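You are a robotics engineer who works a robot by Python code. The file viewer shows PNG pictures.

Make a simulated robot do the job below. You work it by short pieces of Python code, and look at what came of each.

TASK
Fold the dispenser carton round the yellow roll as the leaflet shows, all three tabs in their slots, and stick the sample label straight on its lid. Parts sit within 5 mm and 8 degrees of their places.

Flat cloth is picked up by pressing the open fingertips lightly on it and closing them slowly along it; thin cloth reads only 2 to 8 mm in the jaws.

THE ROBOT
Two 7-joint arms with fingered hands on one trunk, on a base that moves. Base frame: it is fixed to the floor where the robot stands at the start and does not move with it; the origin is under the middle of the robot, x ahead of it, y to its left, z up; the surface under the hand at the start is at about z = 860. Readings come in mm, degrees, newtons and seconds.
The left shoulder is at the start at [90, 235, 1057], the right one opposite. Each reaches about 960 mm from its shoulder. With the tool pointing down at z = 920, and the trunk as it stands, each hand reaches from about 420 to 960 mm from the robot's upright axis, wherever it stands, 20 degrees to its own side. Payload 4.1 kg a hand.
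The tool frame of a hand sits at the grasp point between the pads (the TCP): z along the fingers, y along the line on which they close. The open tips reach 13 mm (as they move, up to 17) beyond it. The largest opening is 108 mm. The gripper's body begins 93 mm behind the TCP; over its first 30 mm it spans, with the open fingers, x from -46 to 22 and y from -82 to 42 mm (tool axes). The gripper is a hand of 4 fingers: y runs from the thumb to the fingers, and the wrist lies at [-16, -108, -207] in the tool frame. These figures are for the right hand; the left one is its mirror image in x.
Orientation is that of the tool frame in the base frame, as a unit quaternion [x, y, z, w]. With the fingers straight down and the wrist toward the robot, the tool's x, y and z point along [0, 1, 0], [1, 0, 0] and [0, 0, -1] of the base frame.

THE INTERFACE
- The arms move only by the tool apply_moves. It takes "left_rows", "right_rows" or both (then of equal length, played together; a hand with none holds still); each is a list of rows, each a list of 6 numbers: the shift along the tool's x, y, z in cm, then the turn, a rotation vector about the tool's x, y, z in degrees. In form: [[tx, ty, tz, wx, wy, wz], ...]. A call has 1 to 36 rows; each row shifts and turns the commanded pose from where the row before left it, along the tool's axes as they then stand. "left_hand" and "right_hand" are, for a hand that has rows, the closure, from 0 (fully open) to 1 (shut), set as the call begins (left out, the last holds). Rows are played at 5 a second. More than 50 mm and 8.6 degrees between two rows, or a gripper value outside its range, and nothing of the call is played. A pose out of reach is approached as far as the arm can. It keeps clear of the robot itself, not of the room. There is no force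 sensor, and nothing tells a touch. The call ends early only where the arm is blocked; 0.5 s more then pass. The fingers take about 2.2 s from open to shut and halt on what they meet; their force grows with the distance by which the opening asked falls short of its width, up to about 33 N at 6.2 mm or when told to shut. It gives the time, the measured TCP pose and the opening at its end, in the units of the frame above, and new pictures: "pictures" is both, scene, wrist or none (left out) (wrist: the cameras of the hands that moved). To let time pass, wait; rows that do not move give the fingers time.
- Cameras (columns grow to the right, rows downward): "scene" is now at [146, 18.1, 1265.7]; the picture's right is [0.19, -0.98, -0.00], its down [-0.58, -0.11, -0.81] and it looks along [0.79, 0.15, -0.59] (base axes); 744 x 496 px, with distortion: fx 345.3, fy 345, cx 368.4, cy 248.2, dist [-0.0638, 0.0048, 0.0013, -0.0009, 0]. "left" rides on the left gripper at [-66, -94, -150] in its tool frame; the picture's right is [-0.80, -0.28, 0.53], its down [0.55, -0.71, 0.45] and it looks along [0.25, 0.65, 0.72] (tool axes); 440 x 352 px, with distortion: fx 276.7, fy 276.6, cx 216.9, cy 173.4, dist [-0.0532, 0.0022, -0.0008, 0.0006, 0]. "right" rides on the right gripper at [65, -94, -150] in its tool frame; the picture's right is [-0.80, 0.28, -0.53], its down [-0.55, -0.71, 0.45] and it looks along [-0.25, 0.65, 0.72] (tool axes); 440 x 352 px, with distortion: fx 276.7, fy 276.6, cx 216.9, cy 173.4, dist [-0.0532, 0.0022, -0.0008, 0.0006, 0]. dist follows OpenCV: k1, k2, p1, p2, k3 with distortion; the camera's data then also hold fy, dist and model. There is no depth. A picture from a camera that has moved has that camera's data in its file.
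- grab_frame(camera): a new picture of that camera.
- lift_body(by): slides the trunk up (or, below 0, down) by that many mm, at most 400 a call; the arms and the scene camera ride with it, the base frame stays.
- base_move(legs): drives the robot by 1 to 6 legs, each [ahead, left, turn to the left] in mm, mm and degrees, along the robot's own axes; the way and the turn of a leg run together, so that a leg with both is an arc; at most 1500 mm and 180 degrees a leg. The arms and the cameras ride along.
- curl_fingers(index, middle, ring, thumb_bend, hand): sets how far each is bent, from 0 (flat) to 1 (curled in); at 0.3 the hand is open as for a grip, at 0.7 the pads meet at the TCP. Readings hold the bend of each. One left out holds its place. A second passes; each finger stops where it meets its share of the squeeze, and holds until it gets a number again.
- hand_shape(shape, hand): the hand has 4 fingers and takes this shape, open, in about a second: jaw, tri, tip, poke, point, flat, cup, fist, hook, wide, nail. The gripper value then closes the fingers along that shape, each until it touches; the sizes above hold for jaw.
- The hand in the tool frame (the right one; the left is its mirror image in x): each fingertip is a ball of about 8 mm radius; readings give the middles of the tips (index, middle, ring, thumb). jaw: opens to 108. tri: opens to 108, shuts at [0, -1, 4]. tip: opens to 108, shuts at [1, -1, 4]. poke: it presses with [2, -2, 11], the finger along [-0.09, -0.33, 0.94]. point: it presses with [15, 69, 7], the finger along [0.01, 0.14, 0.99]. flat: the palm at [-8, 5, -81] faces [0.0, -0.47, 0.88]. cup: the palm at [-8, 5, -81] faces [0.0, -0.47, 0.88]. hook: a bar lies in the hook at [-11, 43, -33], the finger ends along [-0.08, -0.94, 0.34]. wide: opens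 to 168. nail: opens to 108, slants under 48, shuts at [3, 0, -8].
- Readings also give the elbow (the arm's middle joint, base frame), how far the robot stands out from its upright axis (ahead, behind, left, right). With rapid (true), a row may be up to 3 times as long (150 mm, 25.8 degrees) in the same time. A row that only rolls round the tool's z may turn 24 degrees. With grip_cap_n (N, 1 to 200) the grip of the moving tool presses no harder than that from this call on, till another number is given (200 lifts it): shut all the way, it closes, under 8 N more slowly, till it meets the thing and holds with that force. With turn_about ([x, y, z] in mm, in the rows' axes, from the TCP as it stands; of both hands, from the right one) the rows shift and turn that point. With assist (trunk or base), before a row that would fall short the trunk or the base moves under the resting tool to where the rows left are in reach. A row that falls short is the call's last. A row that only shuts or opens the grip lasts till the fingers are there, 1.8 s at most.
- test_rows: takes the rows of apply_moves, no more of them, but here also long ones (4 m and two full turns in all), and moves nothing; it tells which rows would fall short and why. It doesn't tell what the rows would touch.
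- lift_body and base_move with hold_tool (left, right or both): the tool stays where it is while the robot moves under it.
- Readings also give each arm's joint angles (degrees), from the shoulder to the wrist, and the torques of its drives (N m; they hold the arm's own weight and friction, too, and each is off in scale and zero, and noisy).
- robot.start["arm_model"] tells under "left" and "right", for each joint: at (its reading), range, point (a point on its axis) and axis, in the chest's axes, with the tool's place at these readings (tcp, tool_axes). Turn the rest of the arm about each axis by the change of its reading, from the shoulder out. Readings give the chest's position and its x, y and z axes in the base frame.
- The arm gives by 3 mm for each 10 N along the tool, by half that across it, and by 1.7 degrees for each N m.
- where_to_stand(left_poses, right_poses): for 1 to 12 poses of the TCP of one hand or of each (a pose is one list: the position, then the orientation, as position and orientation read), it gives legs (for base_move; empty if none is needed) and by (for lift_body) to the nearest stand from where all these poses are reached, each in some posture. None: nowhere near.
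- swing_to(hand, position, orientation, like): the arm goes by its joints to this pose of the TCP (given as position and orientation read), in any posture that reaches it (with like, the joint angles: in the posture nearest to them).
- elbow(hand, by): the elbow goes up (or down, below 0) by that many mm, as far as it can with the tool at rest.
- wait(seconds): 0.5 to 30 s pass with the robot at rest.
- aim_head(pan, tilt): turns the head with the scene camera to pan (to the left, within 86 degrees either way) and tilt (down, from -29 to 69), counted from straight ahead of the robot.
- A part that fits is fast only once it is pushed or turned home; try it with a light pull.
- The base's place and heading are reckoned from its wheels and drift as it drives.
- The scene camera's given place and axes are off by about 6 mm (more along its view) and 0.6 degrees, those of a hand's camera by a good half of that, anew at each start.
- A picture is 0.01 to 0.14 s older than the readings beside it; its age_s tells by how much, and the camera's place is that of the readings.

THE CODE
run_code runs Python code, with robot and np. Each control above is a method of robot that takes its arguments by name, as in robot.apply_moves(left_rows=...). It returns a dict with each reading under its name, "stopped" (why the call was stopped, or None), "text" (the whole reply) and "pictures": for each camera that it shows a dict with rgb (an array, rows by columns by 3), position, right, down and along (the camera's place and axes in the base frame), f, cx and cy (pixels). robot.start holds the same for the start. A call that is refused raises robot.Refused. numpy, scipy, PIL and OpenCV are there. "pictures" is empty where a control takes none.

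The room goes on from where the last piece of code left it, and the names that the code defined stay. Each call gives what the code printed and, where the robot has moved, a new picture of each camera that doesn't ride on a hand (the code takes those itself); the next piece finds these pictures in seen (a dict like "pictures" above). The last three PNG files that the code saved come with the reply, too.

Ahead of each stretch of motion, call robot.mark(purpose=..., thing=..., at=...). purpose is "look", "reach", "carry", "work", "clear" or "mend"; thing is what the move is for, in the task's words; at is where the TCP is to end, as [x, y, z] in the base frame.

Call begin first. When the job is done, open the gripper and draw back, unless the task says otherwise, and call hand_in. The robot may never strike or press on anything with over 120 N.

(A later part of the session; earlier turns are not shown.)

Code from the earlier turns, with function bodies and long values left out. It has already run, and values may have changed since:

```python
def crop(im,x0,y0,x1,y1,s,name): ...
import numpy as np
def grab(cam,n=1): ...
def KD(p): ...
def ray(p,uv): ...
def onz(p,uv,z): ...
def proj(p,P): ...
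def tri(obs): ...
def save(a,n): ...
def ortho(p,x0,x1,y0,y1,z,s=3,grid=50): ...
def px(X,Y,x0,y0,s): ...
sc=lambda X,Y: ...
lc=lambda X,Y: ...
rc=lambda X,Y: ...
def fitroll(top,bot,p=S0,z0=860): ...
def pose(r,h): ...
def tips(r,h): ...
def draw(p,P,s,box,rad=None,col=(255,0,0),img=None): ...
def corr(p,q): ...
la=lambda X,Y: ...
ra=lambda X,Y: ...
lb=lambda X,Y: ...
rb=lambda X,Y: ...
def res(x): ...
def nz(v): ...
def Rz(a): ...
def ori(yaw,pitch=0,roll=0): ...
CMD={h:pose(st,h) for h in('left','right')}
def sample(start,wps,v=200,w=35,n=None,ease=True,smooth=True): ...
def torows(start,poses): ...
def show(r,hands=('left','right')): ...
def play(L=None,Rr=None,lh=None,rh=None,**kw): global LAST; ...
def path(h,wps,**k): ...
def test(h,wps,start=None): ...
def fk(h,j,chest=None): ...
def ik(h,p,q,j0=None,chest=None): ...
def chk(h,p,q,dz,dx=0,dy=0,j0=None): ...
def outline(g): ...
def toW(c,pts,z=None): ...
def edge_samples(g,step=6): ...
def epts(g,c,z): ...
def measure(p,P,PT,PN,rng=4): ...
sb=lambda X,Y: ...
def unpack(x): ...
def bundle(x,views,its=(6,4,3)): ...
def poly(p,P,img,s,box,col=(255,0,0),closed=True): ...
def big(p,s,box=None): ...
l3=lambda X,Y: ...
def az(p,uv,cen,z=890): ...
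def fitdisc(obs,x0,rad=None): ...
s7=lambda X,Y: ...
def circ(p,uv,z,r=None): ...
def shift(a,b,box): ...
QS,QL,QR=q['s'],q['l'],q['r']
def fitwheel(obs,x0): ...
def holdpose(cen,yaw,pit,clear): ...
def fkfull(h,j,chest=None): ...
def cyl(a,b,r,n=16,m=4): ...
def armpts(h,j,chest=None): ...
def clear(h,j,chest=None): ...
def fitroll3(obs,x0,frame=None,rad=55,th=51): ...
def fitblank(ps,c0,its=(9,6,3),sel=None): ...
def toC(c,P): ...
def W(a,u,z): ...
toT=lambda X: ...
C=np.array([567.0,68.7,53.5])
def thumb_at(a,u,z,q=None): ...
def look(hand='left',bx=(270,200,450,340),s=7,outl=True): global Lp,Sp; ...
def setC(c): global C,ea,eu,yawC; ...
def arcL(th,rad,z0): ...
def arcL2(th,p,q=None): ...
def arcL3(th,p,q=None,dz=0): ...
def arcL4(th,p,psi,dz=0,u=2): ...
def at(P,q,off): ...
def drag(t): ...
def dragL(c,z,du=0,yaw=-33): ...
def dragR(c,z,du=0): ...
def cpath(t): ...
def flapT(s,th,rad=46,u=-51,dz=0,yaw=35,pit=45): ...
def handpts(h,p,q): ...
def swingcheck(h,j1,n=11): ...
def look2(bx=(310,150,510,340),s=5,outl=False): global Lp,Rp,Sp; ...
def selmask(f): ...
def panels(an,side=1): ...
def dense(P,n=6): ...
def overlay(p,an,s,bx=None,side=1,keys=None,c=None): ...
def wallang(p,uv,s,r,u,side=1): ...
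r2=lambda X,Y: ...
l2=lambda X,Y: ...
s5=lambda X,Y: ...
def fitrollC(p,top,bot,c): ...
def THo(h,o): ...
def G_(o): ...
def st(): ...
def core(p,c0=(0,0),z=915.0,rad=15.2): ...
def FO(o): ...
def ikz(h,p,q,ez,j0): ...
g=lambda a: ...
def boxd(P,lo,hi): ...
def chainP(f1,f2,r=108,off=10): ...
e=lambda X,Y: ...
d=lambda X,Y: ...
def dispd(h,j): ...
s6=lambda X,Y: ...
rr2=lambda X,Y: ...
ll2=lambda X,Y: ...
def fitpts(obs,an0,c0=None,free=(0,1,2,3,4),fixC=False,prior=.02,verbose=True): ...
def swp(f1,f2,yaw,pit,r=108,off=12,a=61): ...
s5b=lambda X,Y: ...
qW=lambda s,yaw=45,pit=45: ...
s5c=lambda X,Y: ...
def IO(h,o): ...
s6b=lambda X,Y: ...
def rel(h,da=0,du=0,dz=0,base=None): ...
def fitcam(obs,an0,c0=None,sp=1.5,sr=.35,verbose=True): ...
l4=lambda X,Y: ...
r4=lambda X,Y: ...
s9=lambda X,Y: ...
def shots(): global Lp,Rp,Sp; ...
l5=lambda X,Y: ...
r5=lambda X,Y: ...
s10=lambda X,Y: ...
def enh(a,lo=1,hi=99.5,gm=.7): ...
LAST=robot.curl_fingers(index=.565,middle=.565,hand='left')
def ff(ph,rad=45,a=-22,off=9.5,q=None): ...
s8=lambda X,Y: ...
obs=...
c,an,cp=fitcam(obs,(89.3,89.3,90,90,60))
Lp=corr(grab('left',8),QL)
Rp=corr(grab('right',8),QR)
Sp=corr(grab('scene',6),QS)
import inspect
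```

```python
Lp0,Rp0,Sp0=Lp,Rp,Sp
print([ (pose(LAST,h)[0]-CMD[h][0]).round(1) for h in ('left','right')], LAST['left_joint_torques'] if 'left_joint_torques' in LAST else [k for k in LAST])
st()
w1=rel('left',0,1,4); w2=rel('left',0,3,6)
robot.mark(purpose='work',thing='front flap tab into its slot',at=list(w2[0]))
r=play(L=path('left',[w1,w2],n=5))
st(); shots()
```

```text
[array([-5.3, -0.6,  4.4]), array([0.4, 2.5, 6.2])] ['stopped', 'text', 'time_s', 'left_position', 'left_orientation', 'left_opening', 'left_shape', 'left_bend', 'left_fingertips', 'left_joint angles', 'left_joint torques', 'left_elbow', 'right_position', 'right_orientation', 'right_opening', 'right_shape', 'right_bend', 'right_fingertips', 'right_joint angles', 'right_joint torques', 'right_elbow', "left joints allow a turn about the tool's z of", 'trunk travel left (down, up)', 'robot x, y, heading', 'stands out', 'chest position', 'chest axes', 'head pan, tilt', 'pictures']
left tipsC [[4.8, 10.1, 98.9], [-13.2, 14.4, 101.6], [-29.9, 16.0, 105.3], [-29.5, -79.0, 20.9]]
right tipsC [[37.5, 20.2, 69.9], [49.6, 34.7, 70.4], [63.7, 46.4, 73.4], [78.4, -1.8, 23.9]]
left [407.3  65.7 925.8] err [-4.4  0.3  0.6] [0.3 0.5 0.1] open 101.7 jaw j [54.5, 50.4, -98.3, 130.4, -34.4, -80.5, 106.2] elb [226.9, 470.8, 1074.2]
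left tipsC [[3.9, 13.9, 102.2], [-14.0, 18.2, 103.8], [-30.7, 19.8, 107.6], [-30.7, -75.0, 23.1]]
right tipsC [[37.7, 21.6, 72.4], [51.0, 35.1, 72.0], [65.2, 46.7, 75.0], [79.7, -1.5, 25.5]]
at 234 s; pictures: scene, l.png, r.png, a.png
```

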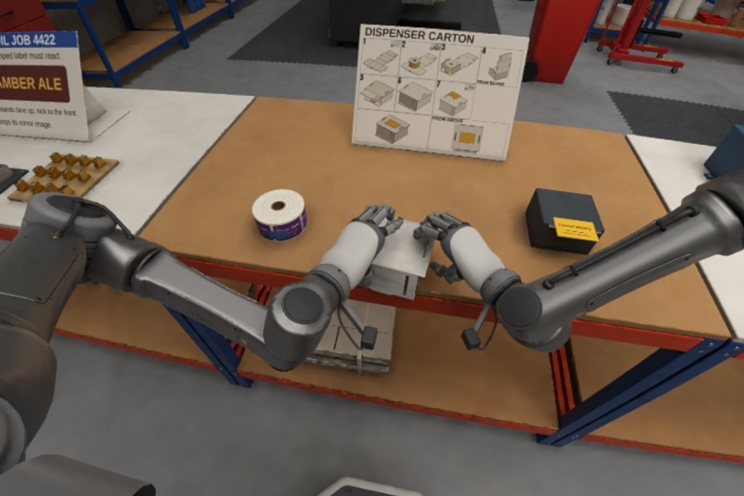

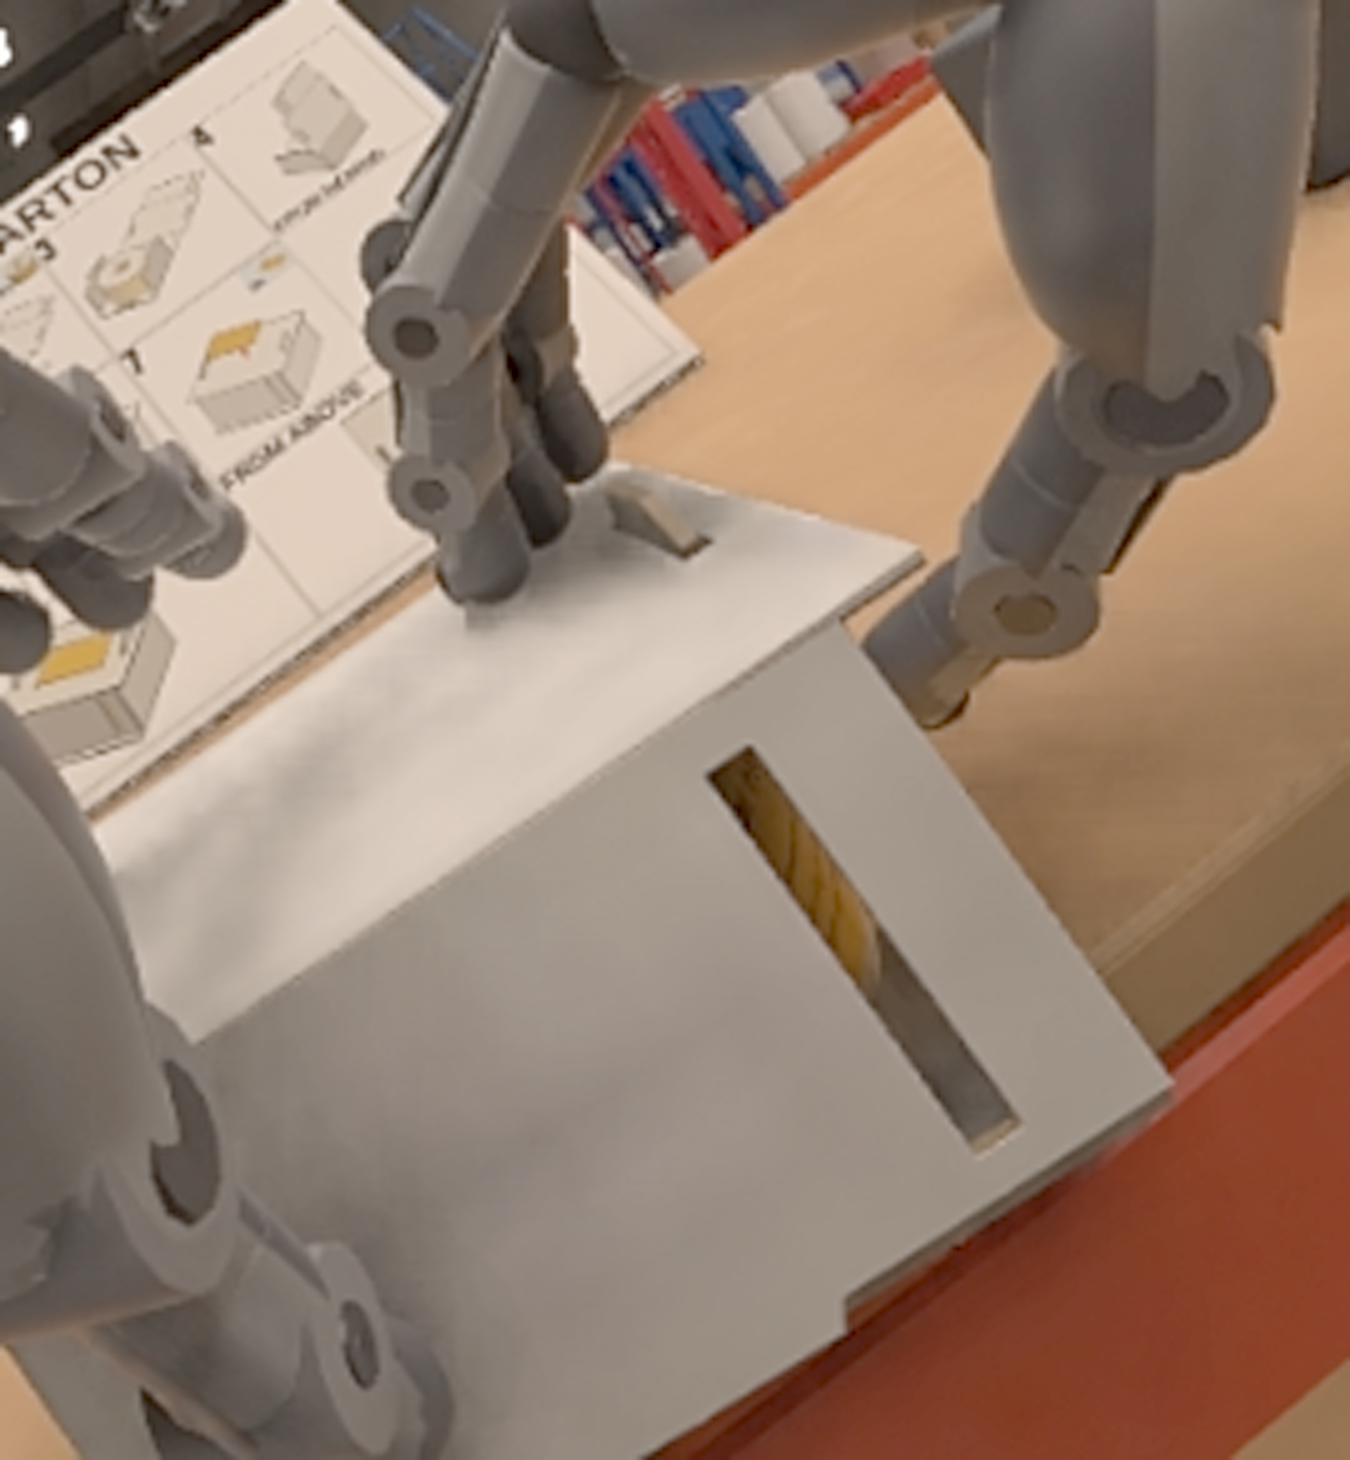

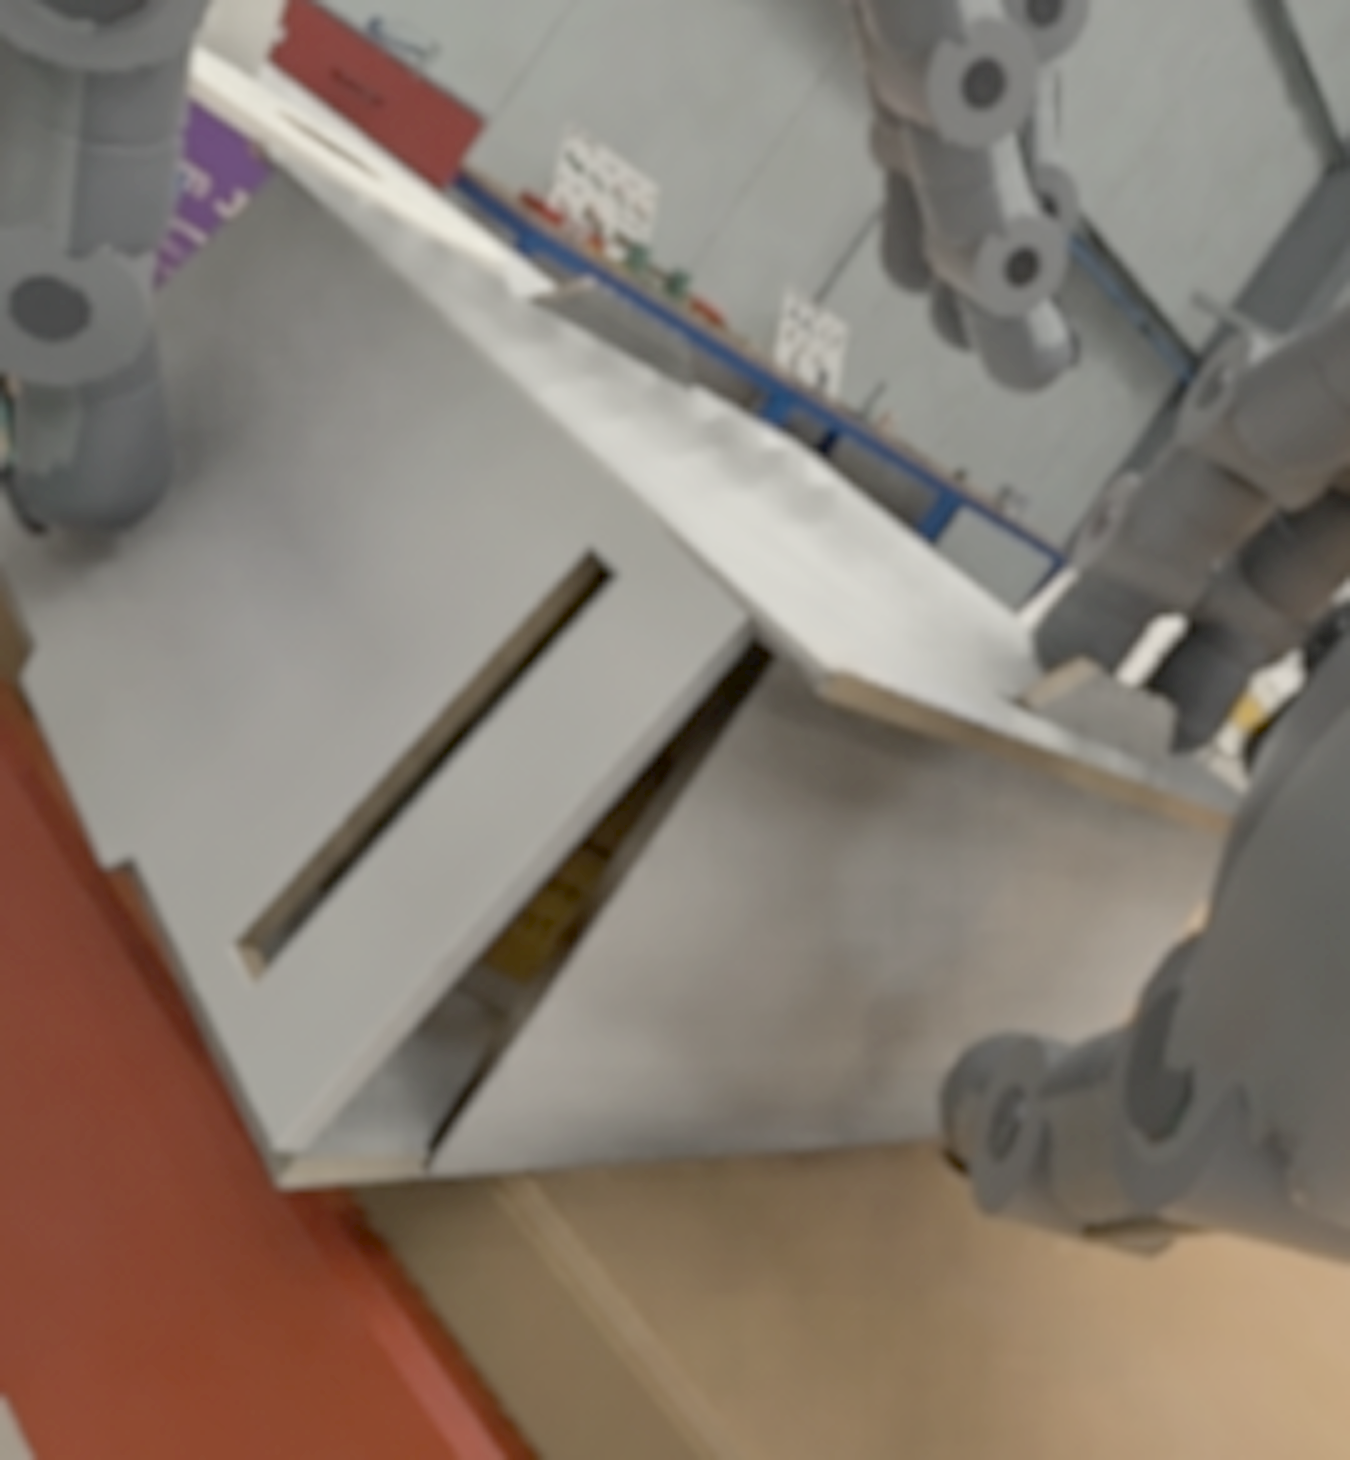

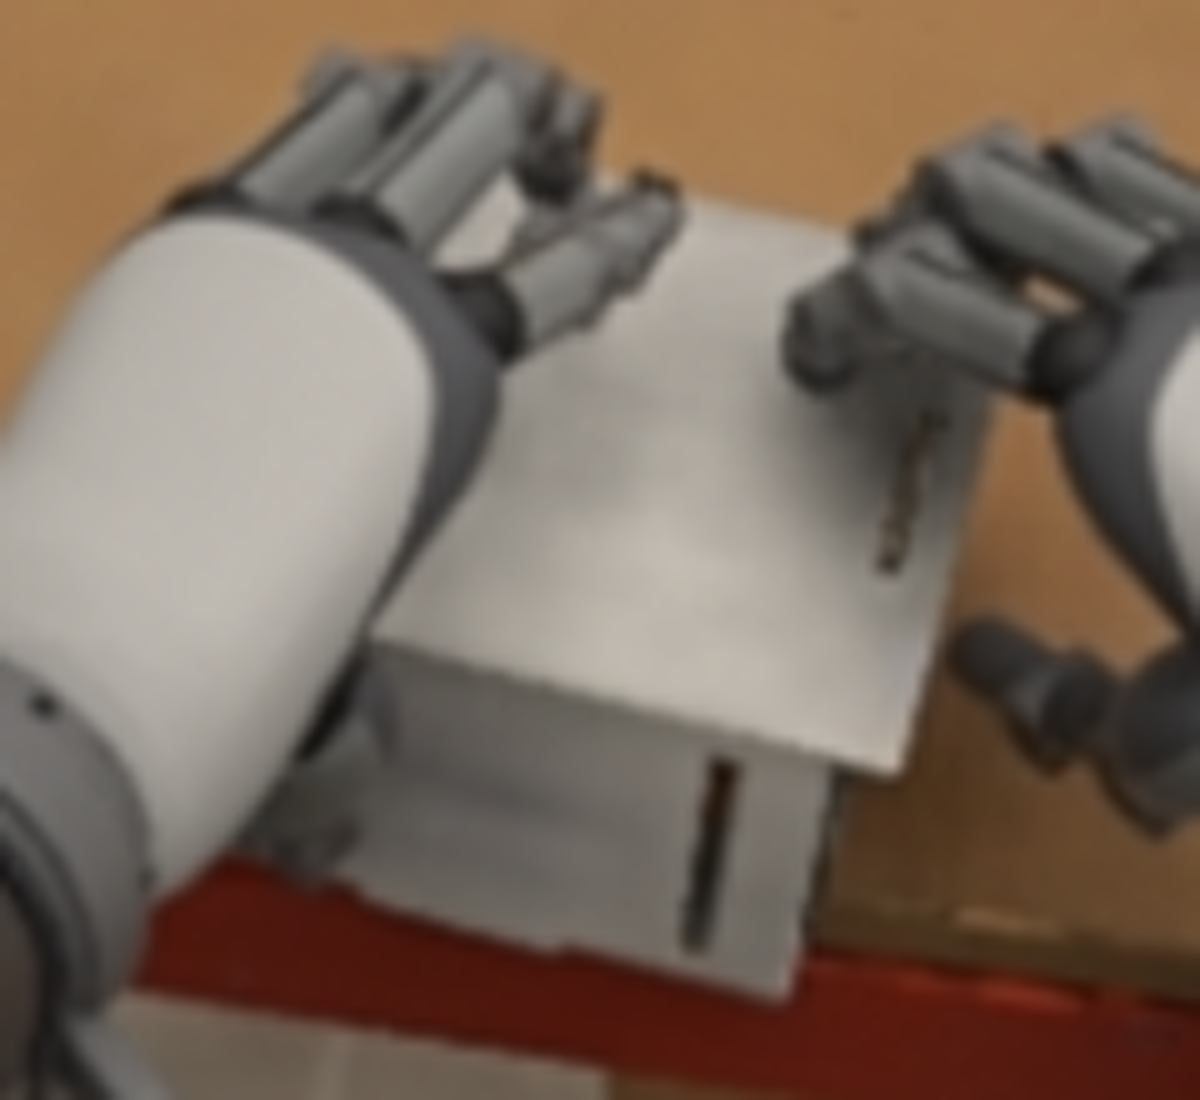

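```python
obs=[(Rp,r5(838,672),'lid',2,-1),(Rp,r5(272,1152),'front',2,-1),(Rp,r5(103,868),'front',4,-1),(Rp,r5(130,858),'front',3,-1),(Rp,r5(282,1190),'base',1,-1),
(Lp,l5(920,548),'lid',2,-1),(Lp,l5(1172,1080),'front',2,-1),(Lp,l5(848,1298),'front',3,-1),(Lp,l5(848,1330),'front',4,-1),
(Sp,s10(897,772),'lid',2,-1),(Sp,s10(788,1002),'front',2,-1),(Sp,s10(372,640),'front',0,-1),(Rp,r5(290,170),'front',0,-1)]
c,an,cams=fitcam(obs,[90,90,90,90,80])
save(overlay(cams[2],an,10,(335,200,455,310),-1,['lid','front','lid1','lid2'],c),'a.png')
save(overlay(cams[0],an,5,(0,60,270,352),-1,['lid','front','base','R'],c),'r.png')
print(toC(c,tips(LAST,'left')).round(1),toC(c,tips(LAST,'right')).round(1))
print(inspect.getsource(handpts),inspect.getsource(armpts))
```

```text
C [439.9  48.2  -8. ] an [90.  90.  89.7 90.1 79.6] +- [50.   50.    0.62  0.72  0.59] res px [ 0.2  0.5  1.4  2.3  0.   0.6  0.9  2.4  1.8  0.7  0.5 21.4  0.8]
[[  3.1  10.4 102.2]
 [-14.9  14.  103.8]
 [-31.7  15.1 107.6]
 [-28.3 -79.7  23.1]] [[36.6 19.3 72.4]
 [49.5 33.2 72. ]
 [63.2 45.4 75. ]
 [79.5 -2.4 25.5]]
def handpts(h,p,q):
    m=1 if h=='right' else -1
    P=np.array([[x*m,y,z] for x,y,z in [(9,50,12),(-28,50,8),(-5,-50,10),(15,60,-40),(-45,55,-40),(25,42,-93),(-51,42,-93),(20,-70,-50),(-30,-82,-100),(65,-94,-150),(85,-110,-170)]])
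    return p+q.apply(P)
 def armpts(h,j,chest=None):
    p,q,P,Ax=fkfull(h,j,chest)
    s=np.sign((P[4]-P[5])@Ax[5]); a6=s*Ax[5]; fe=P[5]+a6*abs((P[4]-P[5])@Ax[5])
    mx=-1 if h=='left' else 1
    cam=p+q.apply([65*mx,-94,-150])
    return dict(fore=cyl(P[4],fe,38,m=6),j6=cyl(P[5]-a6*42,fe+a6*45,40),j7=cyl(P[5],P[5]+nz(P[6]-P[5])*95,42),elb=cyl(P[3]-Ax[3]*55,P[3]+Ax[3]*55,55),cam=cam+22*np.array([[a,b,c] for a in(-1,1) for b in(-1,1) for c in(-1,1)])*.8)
at 234 s; pictures: a.png, r.png
```

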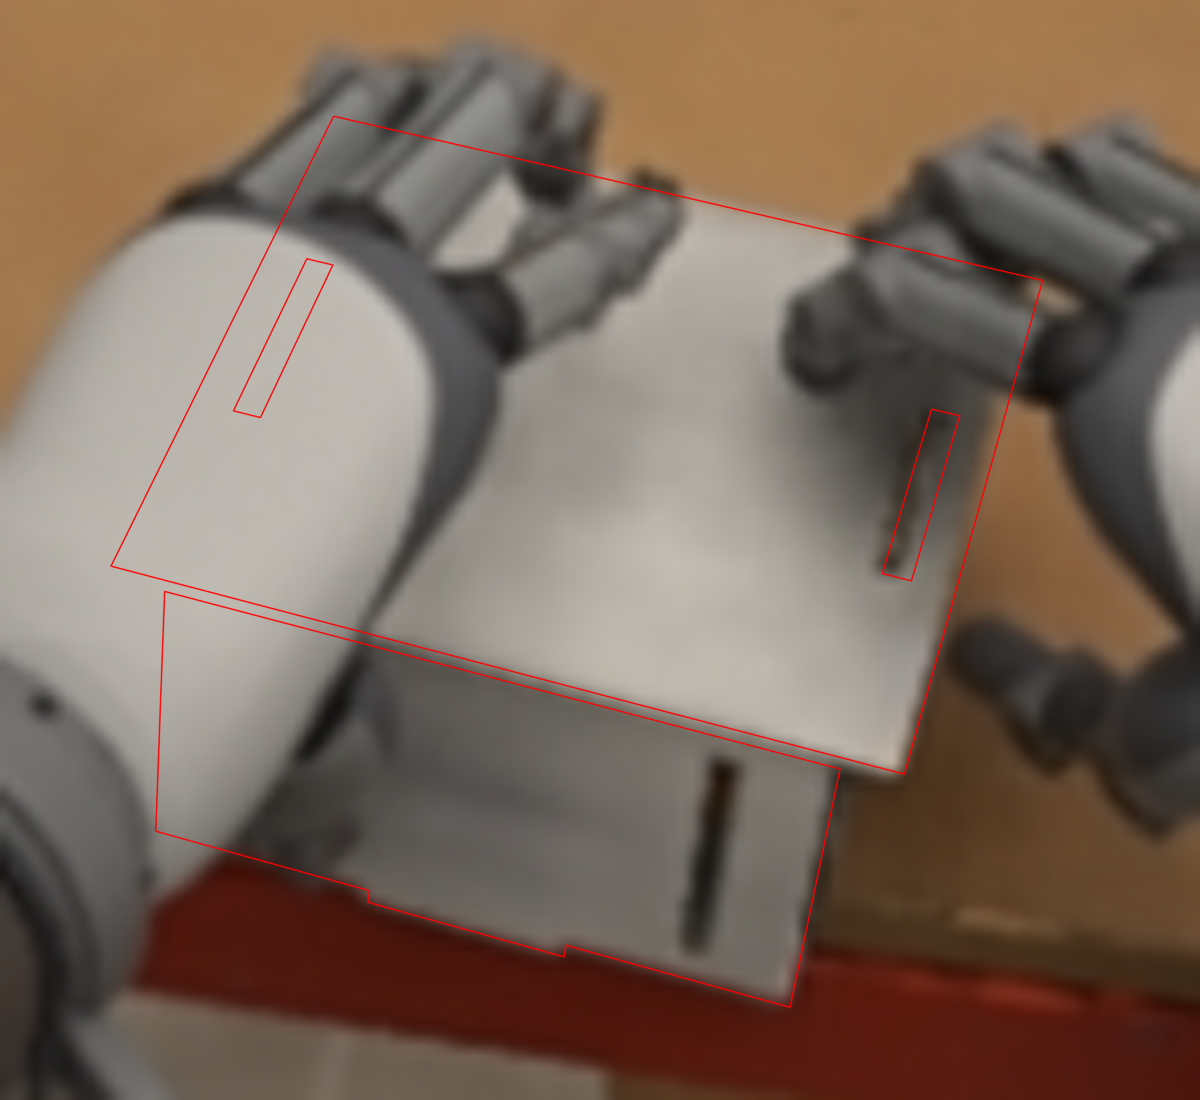

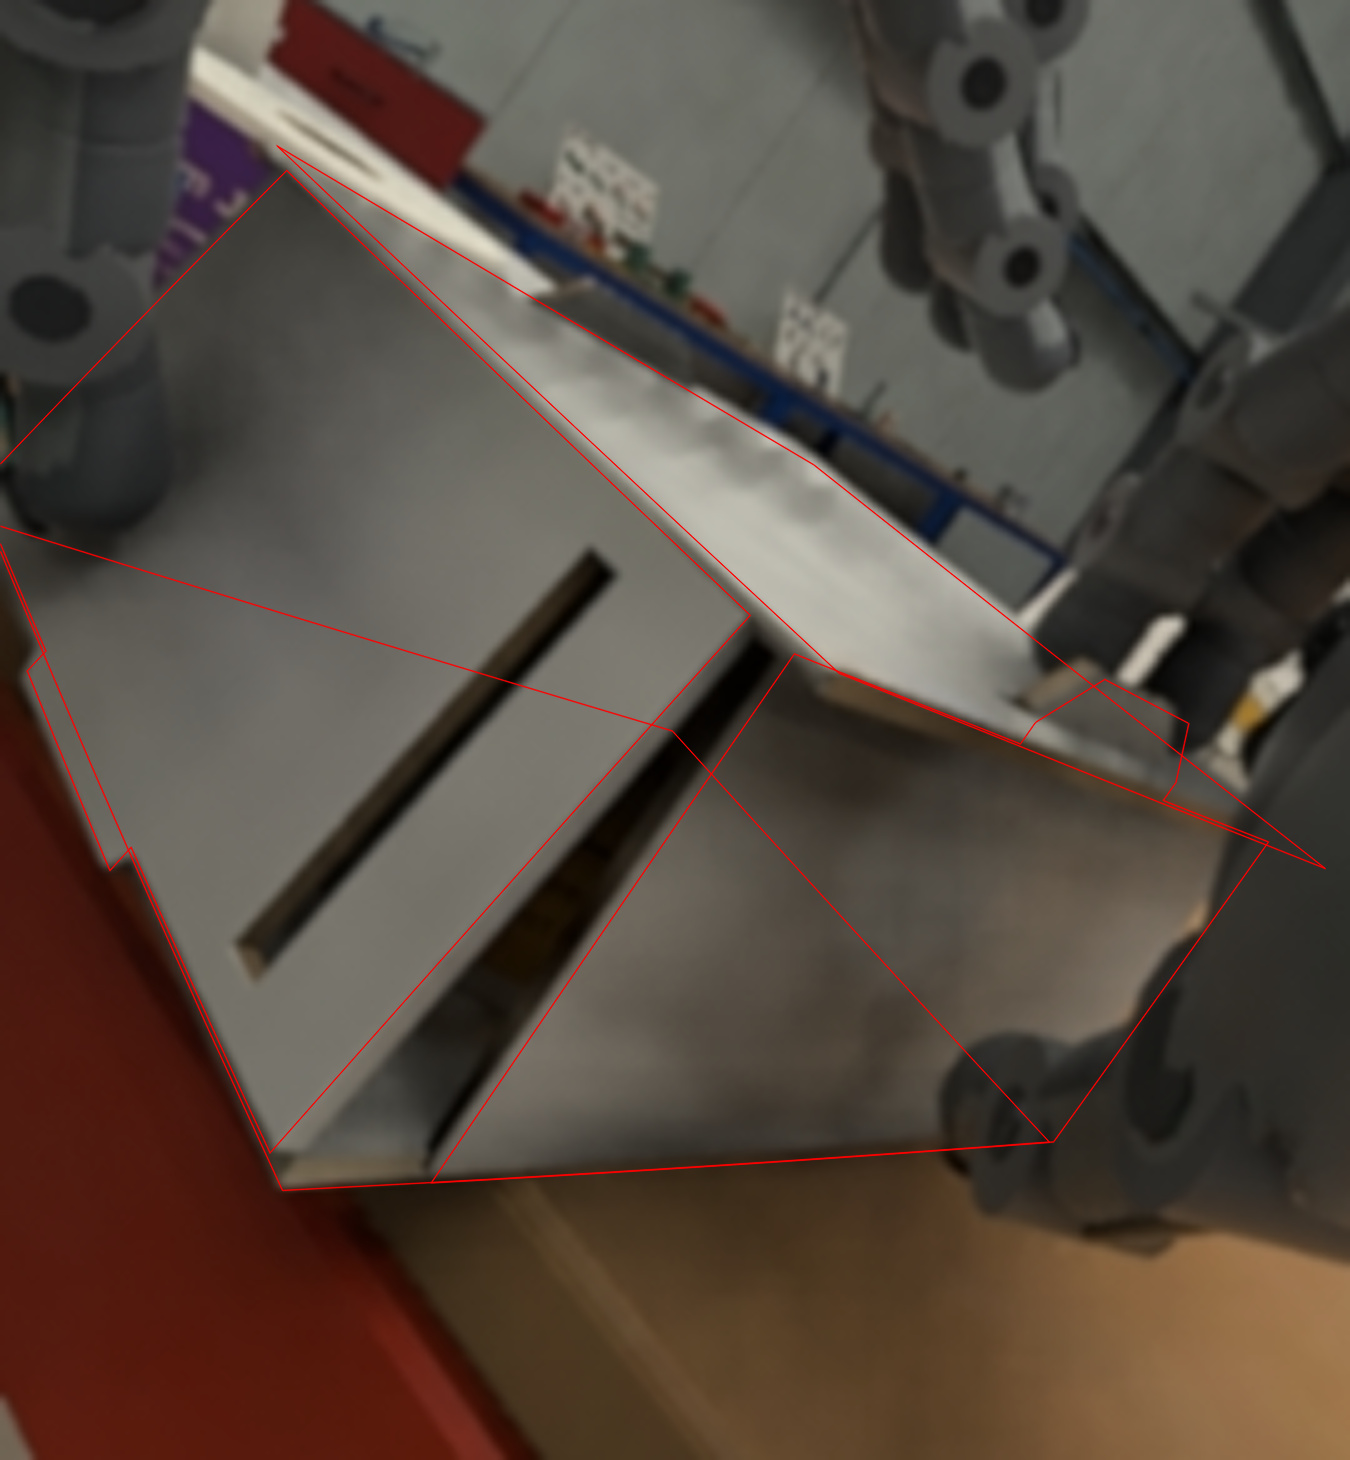

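```python
setC(c)
oI=IO('right',50)
def toCp(p,q,off): return toC(C,p+q.apply(off))[0]
print('cmd idx',toCp(*CMD['right'],oI).round(1))
def rpath(yaw,pit):
    return [at(W(43,22,82),ori(C[2]+47,45),oI), at(W(46,62,84),ori(C[2]+55,50),oI), at(W(38,88,78),ori(C[2]+68,55),oI), at(W(14,84,58),ori(C[2]+yaw,pit),oI), at(W(8,73,52),ori(C[2]+yaw,pit),oI)]
links=np.array([[9,33,4],[-10,33,4],[-28,33,1],[-3,-33,3],[11,45,-20],[-4,-45,-20],[-4,-55,-45],[0,-55,-70]])
def boxC(P):
    P=toC(C,P); d1=boxd(P,[-63,-64,0],[63,62.5,64]); d2=boxd(P,[-72,-64,61],[72,62.5,64]); d3=boxd(P,[59,-19,64],[63,19,72]); return min(d1,d2,d3)
for yaw,pit in[(85,60),(80,55)]:
    wp=rpath(yaw,pit); ps=path('right',wp,v=120,w=30)
    j=np.array(LAST['right_joint angles'])
    for p,q in ps:
        j,e=ik('right',p,q,j); print(j.round(),round(e,1),[round(boxC(p+q.apply([l]))) for l in links],dispd('right',j))
    test('right',ps)
```

```text
cmd idx [38. 19. 64.]
[  91.   44. -120.  129.  148.   69.  -51.] 0.0 [14, 14, 16, 21, 34, 38, 50, 60] {'fore': 147, 'j6': 69, 'j7': 72, 'elb': 309, 'cam': 79, 'hand': 191}
[  90.   46. -121.  128.  143.   66.  -48.] 0.0 [19, 19, 21, 25, 37, 40, 56, 66] {'fore': 143, 'j6': 66, 'j7': 73, 'elb': 316, 'cam': 78, 'hand': 174}
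[  89.   48. -122.  122.  133.   61.  -41.] 0.0 [20, 22, 31, 26, 44, 43, 59, 71] {'fore': 129, 'j6': 56, 'j7': 66, 'elb': 317, 'cam': 70, 'hand': 143}
[  88.   48. -122.  117.  123.   57.  -33.] 0.0 [22, 32, 45, 23, 44, 43, 60, 73] {'fore': 113, 'j6': 48, 'j7': 60, 'elb': 314, 'cam': 62, 'hand': 122}
[  86.   47. -123.  111.  111.   55.  -24.] 0.0 [27, 42, 57, 23, 43, 42, 60, 73] {'fore': 93, 'j6': 39, 'j7': 50, 'elb': 306, 'cam': 52, 'hand': 106}
[  85.   45. -125.  105.  101.   56.  -14.] 0.0 [29, 45, 61, 27, 41, 41, 61, 73] {'fore': 73, 'j6': 31, 'j7': 38, 'elb': 296, 'cam': 42, 'hand': 94}
[  84.   43. -127.   99.   92.   59.   -6.] 0.0 [27, 44, 61, 28, 37, 38, 59, 71] {'fore': 53, 'j6': 24, 'j7': 19, 'elb': 281, 'cam': 31, 'hand': 90}
[  82.   39. -129.   91.   84.   63.    2.] 0.0 [24, 43, 60, 29, 31, 34, 52, 69] {'fore': 31, 'j6': 7, 'j7': 6, 'elb': 263, 'cam': 19, 'hand': 94}
[  81.   36. -130.   85.   79.   67.    8.] 0.0 [20, 39, 57, 29, 23, 30, 45, 62] {'fore': 11, 'j6': -13, 'j7': -1, 'elb': 244, 'cam': 6, 'hand': 102}
[  81.   36. -130.   86.   80.   67.    6.] 0.0 [10, 29, 47, 20, 12, 19, 36, 54] {'fore': 9, 'j6': -15, 'j7': -6, 'elb': 242, 'cam': 1, 'hand': 110}
every row is in reach
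right fingertips at the last pose, as now bent (base frame): [[510.0, 31.0, 911.0], [529.0, 26.0, 911.0], [546.0, 20.0, 913.0], [514.0, -5.0, 855.0]]
[  91.   44. -120.  129.  148.   69.  -51.] 0.0 [14, 14, 16, 21, 34, 38, 50, 60] {'fore': 147, 'j6': 69, 'j7': 72, 'elb': 309, 'cam': 79, 'hand': 191}
[  90.   46. -121.  128.  143.   66.  -48.] 0.0 [19, 19, 21, 25, 37, 40, 56, 66] {'fore': 143, 'j6': 66, 'j7': 73, 'elb': 316, 'cam': 78, 'hand': 175}
[  89.   48. -122.  122.  133.   61.  -41.] 0.0 [20, 22, 31, 26, 44, 43, 59, 71] {'fore': 129, 'j6': 56, 'j7': 66, 'elb': 317, 'cam': 70, 'hand': 143}
[  88.   48. -122.  117.  123.   57.  -33.] 0.0 [22, 32, 45, 23, 44, 43, 60, 73] {'fore': 113, 'j6': 48, 'j7': 60, 'elb': 314, 'cam': 62, 'hand': 122}
[  86.   47. -123.  111.  111.   55.  -24.] 0.0 [27, 42, 57, 24, 43, 42, 60, 73] {'fore': 94, 'j6': 39, 'j7': 50, 'elb': 306, 'cam': 53, 'hand': 106}
[  85.   45. -125.  105.  101.   56.  -15.] 0.0 [28, 45, 61, 27, 41, 41, 61, 73] {'fore': 74, 'j6': 32, 'j7': 38, 'elb': 296, 'cam': 43, 'hand': 94}
[  84.   42. -127.   99.   93.   57.   -6.] 0.0 [24, 43, 59, 26, 33, 34, 55, 67] {'fore': 57, 'j6': 28, 'j7': 18, 'elb': 282, 'cam': 33, 'hand': 94}
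[  84.   39. -129.   93.   86.   59.    0.] 0.0 [20, 39, 56, 26, 23, 27, 45, 61] {'fore': 41, 'j6': 9, 'j7': 13, 'elb': 265, 'cam': 23, 'hand': 102}
[  83.   39. -128.   95.   87.   59.   -2.] 0.0 [10, 29, 46, 15, 13, 16, 37, 56] {'fore': 38, 'j6': 16, 'j7': 15, 'elb': 263, 'cam': 18, 'hand': 110}
every row is in reach
right fingertips at the last pose, as now bent (base frame): [[510.0, 30.0, 912.0], [528.0, 25.0, 912.0], [545.0, 17.0, 913.0], [510.0, -10.0, 858.0]]
at 234 s; pictures: scene
```

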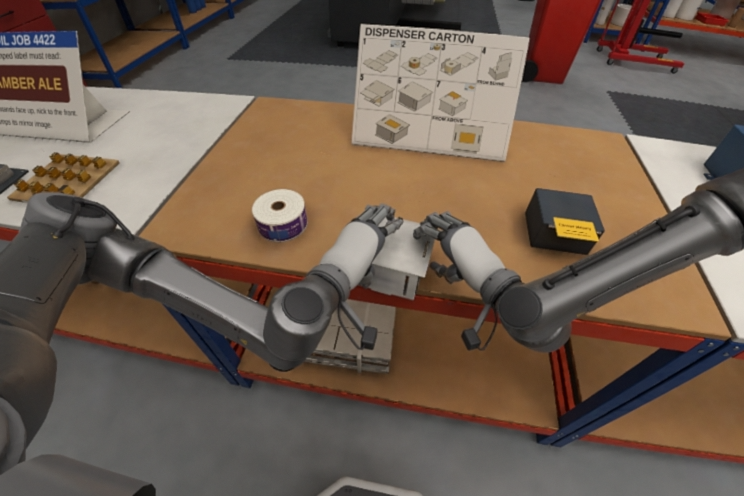

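```python
def rpath(yaw,pit,a=8):
    return [at(W(43,22,82),ori(C[2]+48,44),oI), at(W(45,60,84),ori(C[2]+58,38),oI), at(W(34,84,78),ori(C[2]+70,32),oI), at(W(a+5,81,58),ori(C[2]+yaw,pit),oI), at(W(a,73,52),ori(C[2]+yaw,pit),oI)]
for yaw,pit in[(85,28),(80,25)]:
    wp=rpath(yaw,pit); ps=path('right',wp,v=120,w=30)
    j=np.array(LAST['right_joint angles'])
    for p,q in ps:
        j,e=ik('right',p,q,j); print(j.round(),round(e,1),[round(boxC(p+q.apply([l]))) for l in links],dispd('right',j))
    test('right',ps)
    print(toC(C,p+q.apply(links)).round())
```

```text
[  91.   45. -120.  129.  148.   68.  -50.] 0.0 [12, 12, 15, 21, 33, 38, 51, 60] {'fore': 148, 'j6': 70, 'j7': 73, 'elb': 310, 'cam': 79, 'hand': 190}
[  94.   47. -121.  128.  148.   62.  -48.] 0.0 [20, 20, 22, 28, 39, 40, 57, 69] {'fore': 163, 'j6': 86, 'j7': 86, 'elb': 332, 'cam': 93, 'hand': 175}
[  96.   48. -123.  124.  144.   51.  -43.] 0.0 [20, 21, 28, 29, 47, 44, 63, 77] {'fore': 172, 'j6': 99, 'j7': 94, 'elb': 350, 'cam': 104, 'hand': 145}
[  97.   49. -123.  119.  139.   42.  -38.] 0.0 [20, 27, 40, 29, 46, 45, 64, 79] {'fore': 178, 'j6': 109, 'j7': 100, 'elb': 357, 'cam': 112, 'hand': 126}
[  97.   49. -122.  115.  131.   33.  -32.] 0.0 [22, 36, 51, 27, 45, 43, 64, 79] {'fore': 174, 'j6': 97, 'j7': 97, 'elb': 356, 'cam': 117, 'hand': 114}
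[  95.   50. -119.  111.  122.   25.  -26.] 0.0 [25, 41, 58, 29, 45, 41, 62, 78] {'fore': 161, 'j6': 81, 'j7': 89, 'elb': 351, 'cam': 123, 'hand': 103}
[  92.   50. -116.  108.  106.   20.  -14.] 0.0 [24, 41, 59, 31, 42, 40, 59, 75] {'fore': 143, 'j6': 70, 'j7': 84, 'elb': 338, 'cam': 123, 'hand': 98}
[  94.   47. -123.  104.   87.   24.    4.] 0.0 [21, 40, 57, 29, 35, 38, 53, 68] {'fore': 119, 'j6': 76, 'j7': 80, 'elb': 333, 'cam': 120, 'hand': 98}
[  96.   42. -130.   98.   76.   30.   15.] 0.0 [18, 37, 55, 27, 26, 37, 48, 59] {'fore': 99, 'j6': 79, 'j7': 76, 'elb': 330, 'cam': 116, 'hand': 104}
[  95.   42. -128.  100.   79.   29.   12.] 0.0 [10, 29, 47, 18, 17, 31, 41, 51] {'fore': 103, 'j6': 74, 'j7': 75, 'elb': 325, 'cam': 110, 'hand': 109}
every row is in reach
right fingertips at the last pose, as now bent (base frame): [[510.0, 30.0, 912.0], [529.0, 26.0, 912.0], [546.0, 21.0, 914.0], [509.0, -29.0, 882.0]]
[[  8.  73.  52.]
 [ 10.  92.  52.]
 [ 13. 109.  55.]
 [ 68.  80.  22.]
 [  8.  71.  79.]
 [ 89.  79.  37.]
 [109.  77.  54.]
 [121.  72.  76.]]
[  91.   45. -120.  129.  148.   68.  -50.] 0.0 [13, 13, 15, 21, 33, 38, 51, 60] {'fore': 149, 'j6': 70, 'j7': 73, 'elb': 311, 'cam': 80, 'hand': 190}
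[  94.   47. -122.  128.  147.   61.  -48.] 0.0 [20, 20, 22, 28, 39, 40, 57, 70] {'fore': 164, 'j6': 87, 'j7': 86, 'elb': 333, 'cam': 94, 'hand': 173}
[  97.   48. -123.  123.  143.   50.  -42.] 0.0 [20, 21, 30, 29, 47, 44, 63, 77] {'fore': 173, 'j6': 100, 'j7': 95, 'elb': 351, 'cam': 105, 'hand': 142}
[  97.   49. -123.  119.  138.   40.  -37.] 0.0 [20, 29, 42, 28, 46, 44, 64, 80] {'fore': 179, 'j6': 111, 'j7': 101, 'elb': 357, 'cam': 113, 'hand': 123}
[  97.   50. -121.  114.  130.   31.  -31.] 0.0 [24, 38, 53, 27, 45, 43, 63, 79] {'fore': 171, 'j6': 93, 'j7': 95, 'elb': 355, 'cam': 119, 'hand': 111}
[  95.   50. -118.  111.  120.   23.  -24.] 0.0 [25, 41, 58, 29, 44, 41, 61, 78] {'fore': 158, 'j6': 79, 'j7': 89, 'elb': 349, 'cam': 124, 'hand': 102}
[  92.   50. -115.  107.  108.   16.  -16.] 0.0 [22, 40, 57, 28, 37, 36, 54, 70] {'fore': 148, 'j6': 76, 'j7': 91, 'elb': 334, 'cam': 126, 'hand': 103}
[  94.   46. -121.  104.   90.   17.    3.] 0.0 [18, 37, 54, 23, 27, 32, 44, 58] {'fore': 131, 'j6': 86, 'j7': 92, 'elb': 330, 'cam': 126, 'hand': 110}
[  94.   45. -121.  105.   95.   17.   -3.] 0.0 [10, 29, 46, 13, 17, 28, 38, 50] {'fore': 137, 'j6': 83, 'j7': 93, 'elb': 327, 'cam': 120, 'hand': 116}
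every row is in reach
right fingertips at the last pose, as now bent (base frame): [[510.0, 31.0, 911.0], [528.0, 25.0, 911.0], [545.0, 18.0, 914.0], [503.0, -30.0, 884.0]]
[[  8.  73.  52.]
 [ 11.  91.  52.]
 [ 16. 109.  55.]
 [ 69.  74.  25.]
 [  7.  71.  79.]
 [ 90.  71.  41.]
 [109.  68.  59.]
 [119.  62.  82.]]
at 234 s; pictures: scene
```

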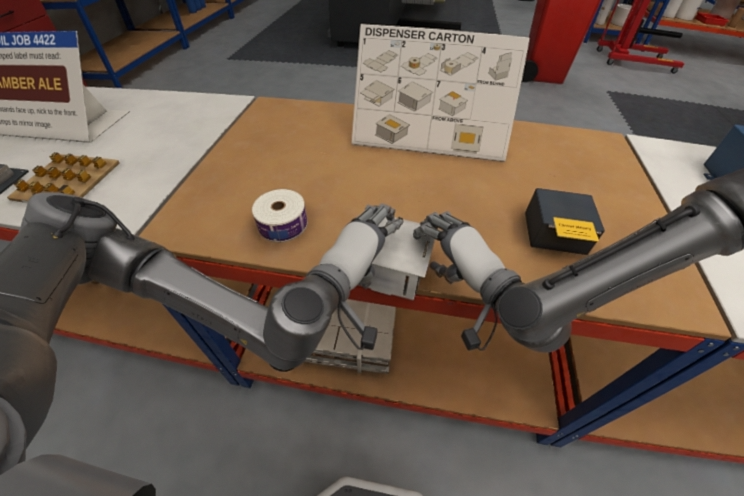

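```python
robot.mark(purpose='work',thing='hold the carton lid',at=list(CMD['left'][0]))
r=robot.curl_fingers(index=.675,middle=.685,ring=.70,hand='left'); LAST=r
show(r); st(); print(r['left_bend'],r['left_joint torques'],r['left_fingertips']); shots()
```

```text
left [407.2  65.7 925.8] err [-4.5  0.3  0.6] [0.3 0.5 0.1] open 70.8 fingers j [54.5, 50.5, -98.3, 130.4, -34.4, -80.4, 106.2] elb [226.9, 470.8, 1074.2]
right [439.8 -14.3 911.2] err [0.5 1.4 7.9] [ 0.6 -1.2 -0. ] open 49.5 jaw j [89.4, 43.9, -120.0, 129.1, 145.1, 69.9, -51.1] elb [316.0, -379.1, 1245.9]
left tipsC [[0.1, -14.8, 73.5], [-20.2, -18.9, 72.9], [-37.9, -20.4, 75.3], [-27.9, -78.7, 24.5]]
right tipsC [[36.2, 18.3, 71.3], [49.1, 33.0, 72.1], [62.8, 45.2, 75.1], [79.2, -2.5, 25.6]]
[0.56, 0.63, 0.65, 0.35] [20.0, 6.14, 9.36, 3.17, -2.07, -0.82, 0.03] [[-9.7, 21.3, 8.7], [9.7, 15.5, 4.5], [27.0, 13.9, 0.0], [8.1, -61.7, 0.9]]
at 235 s; pictures: scene, l.png, r.png, a.png
```

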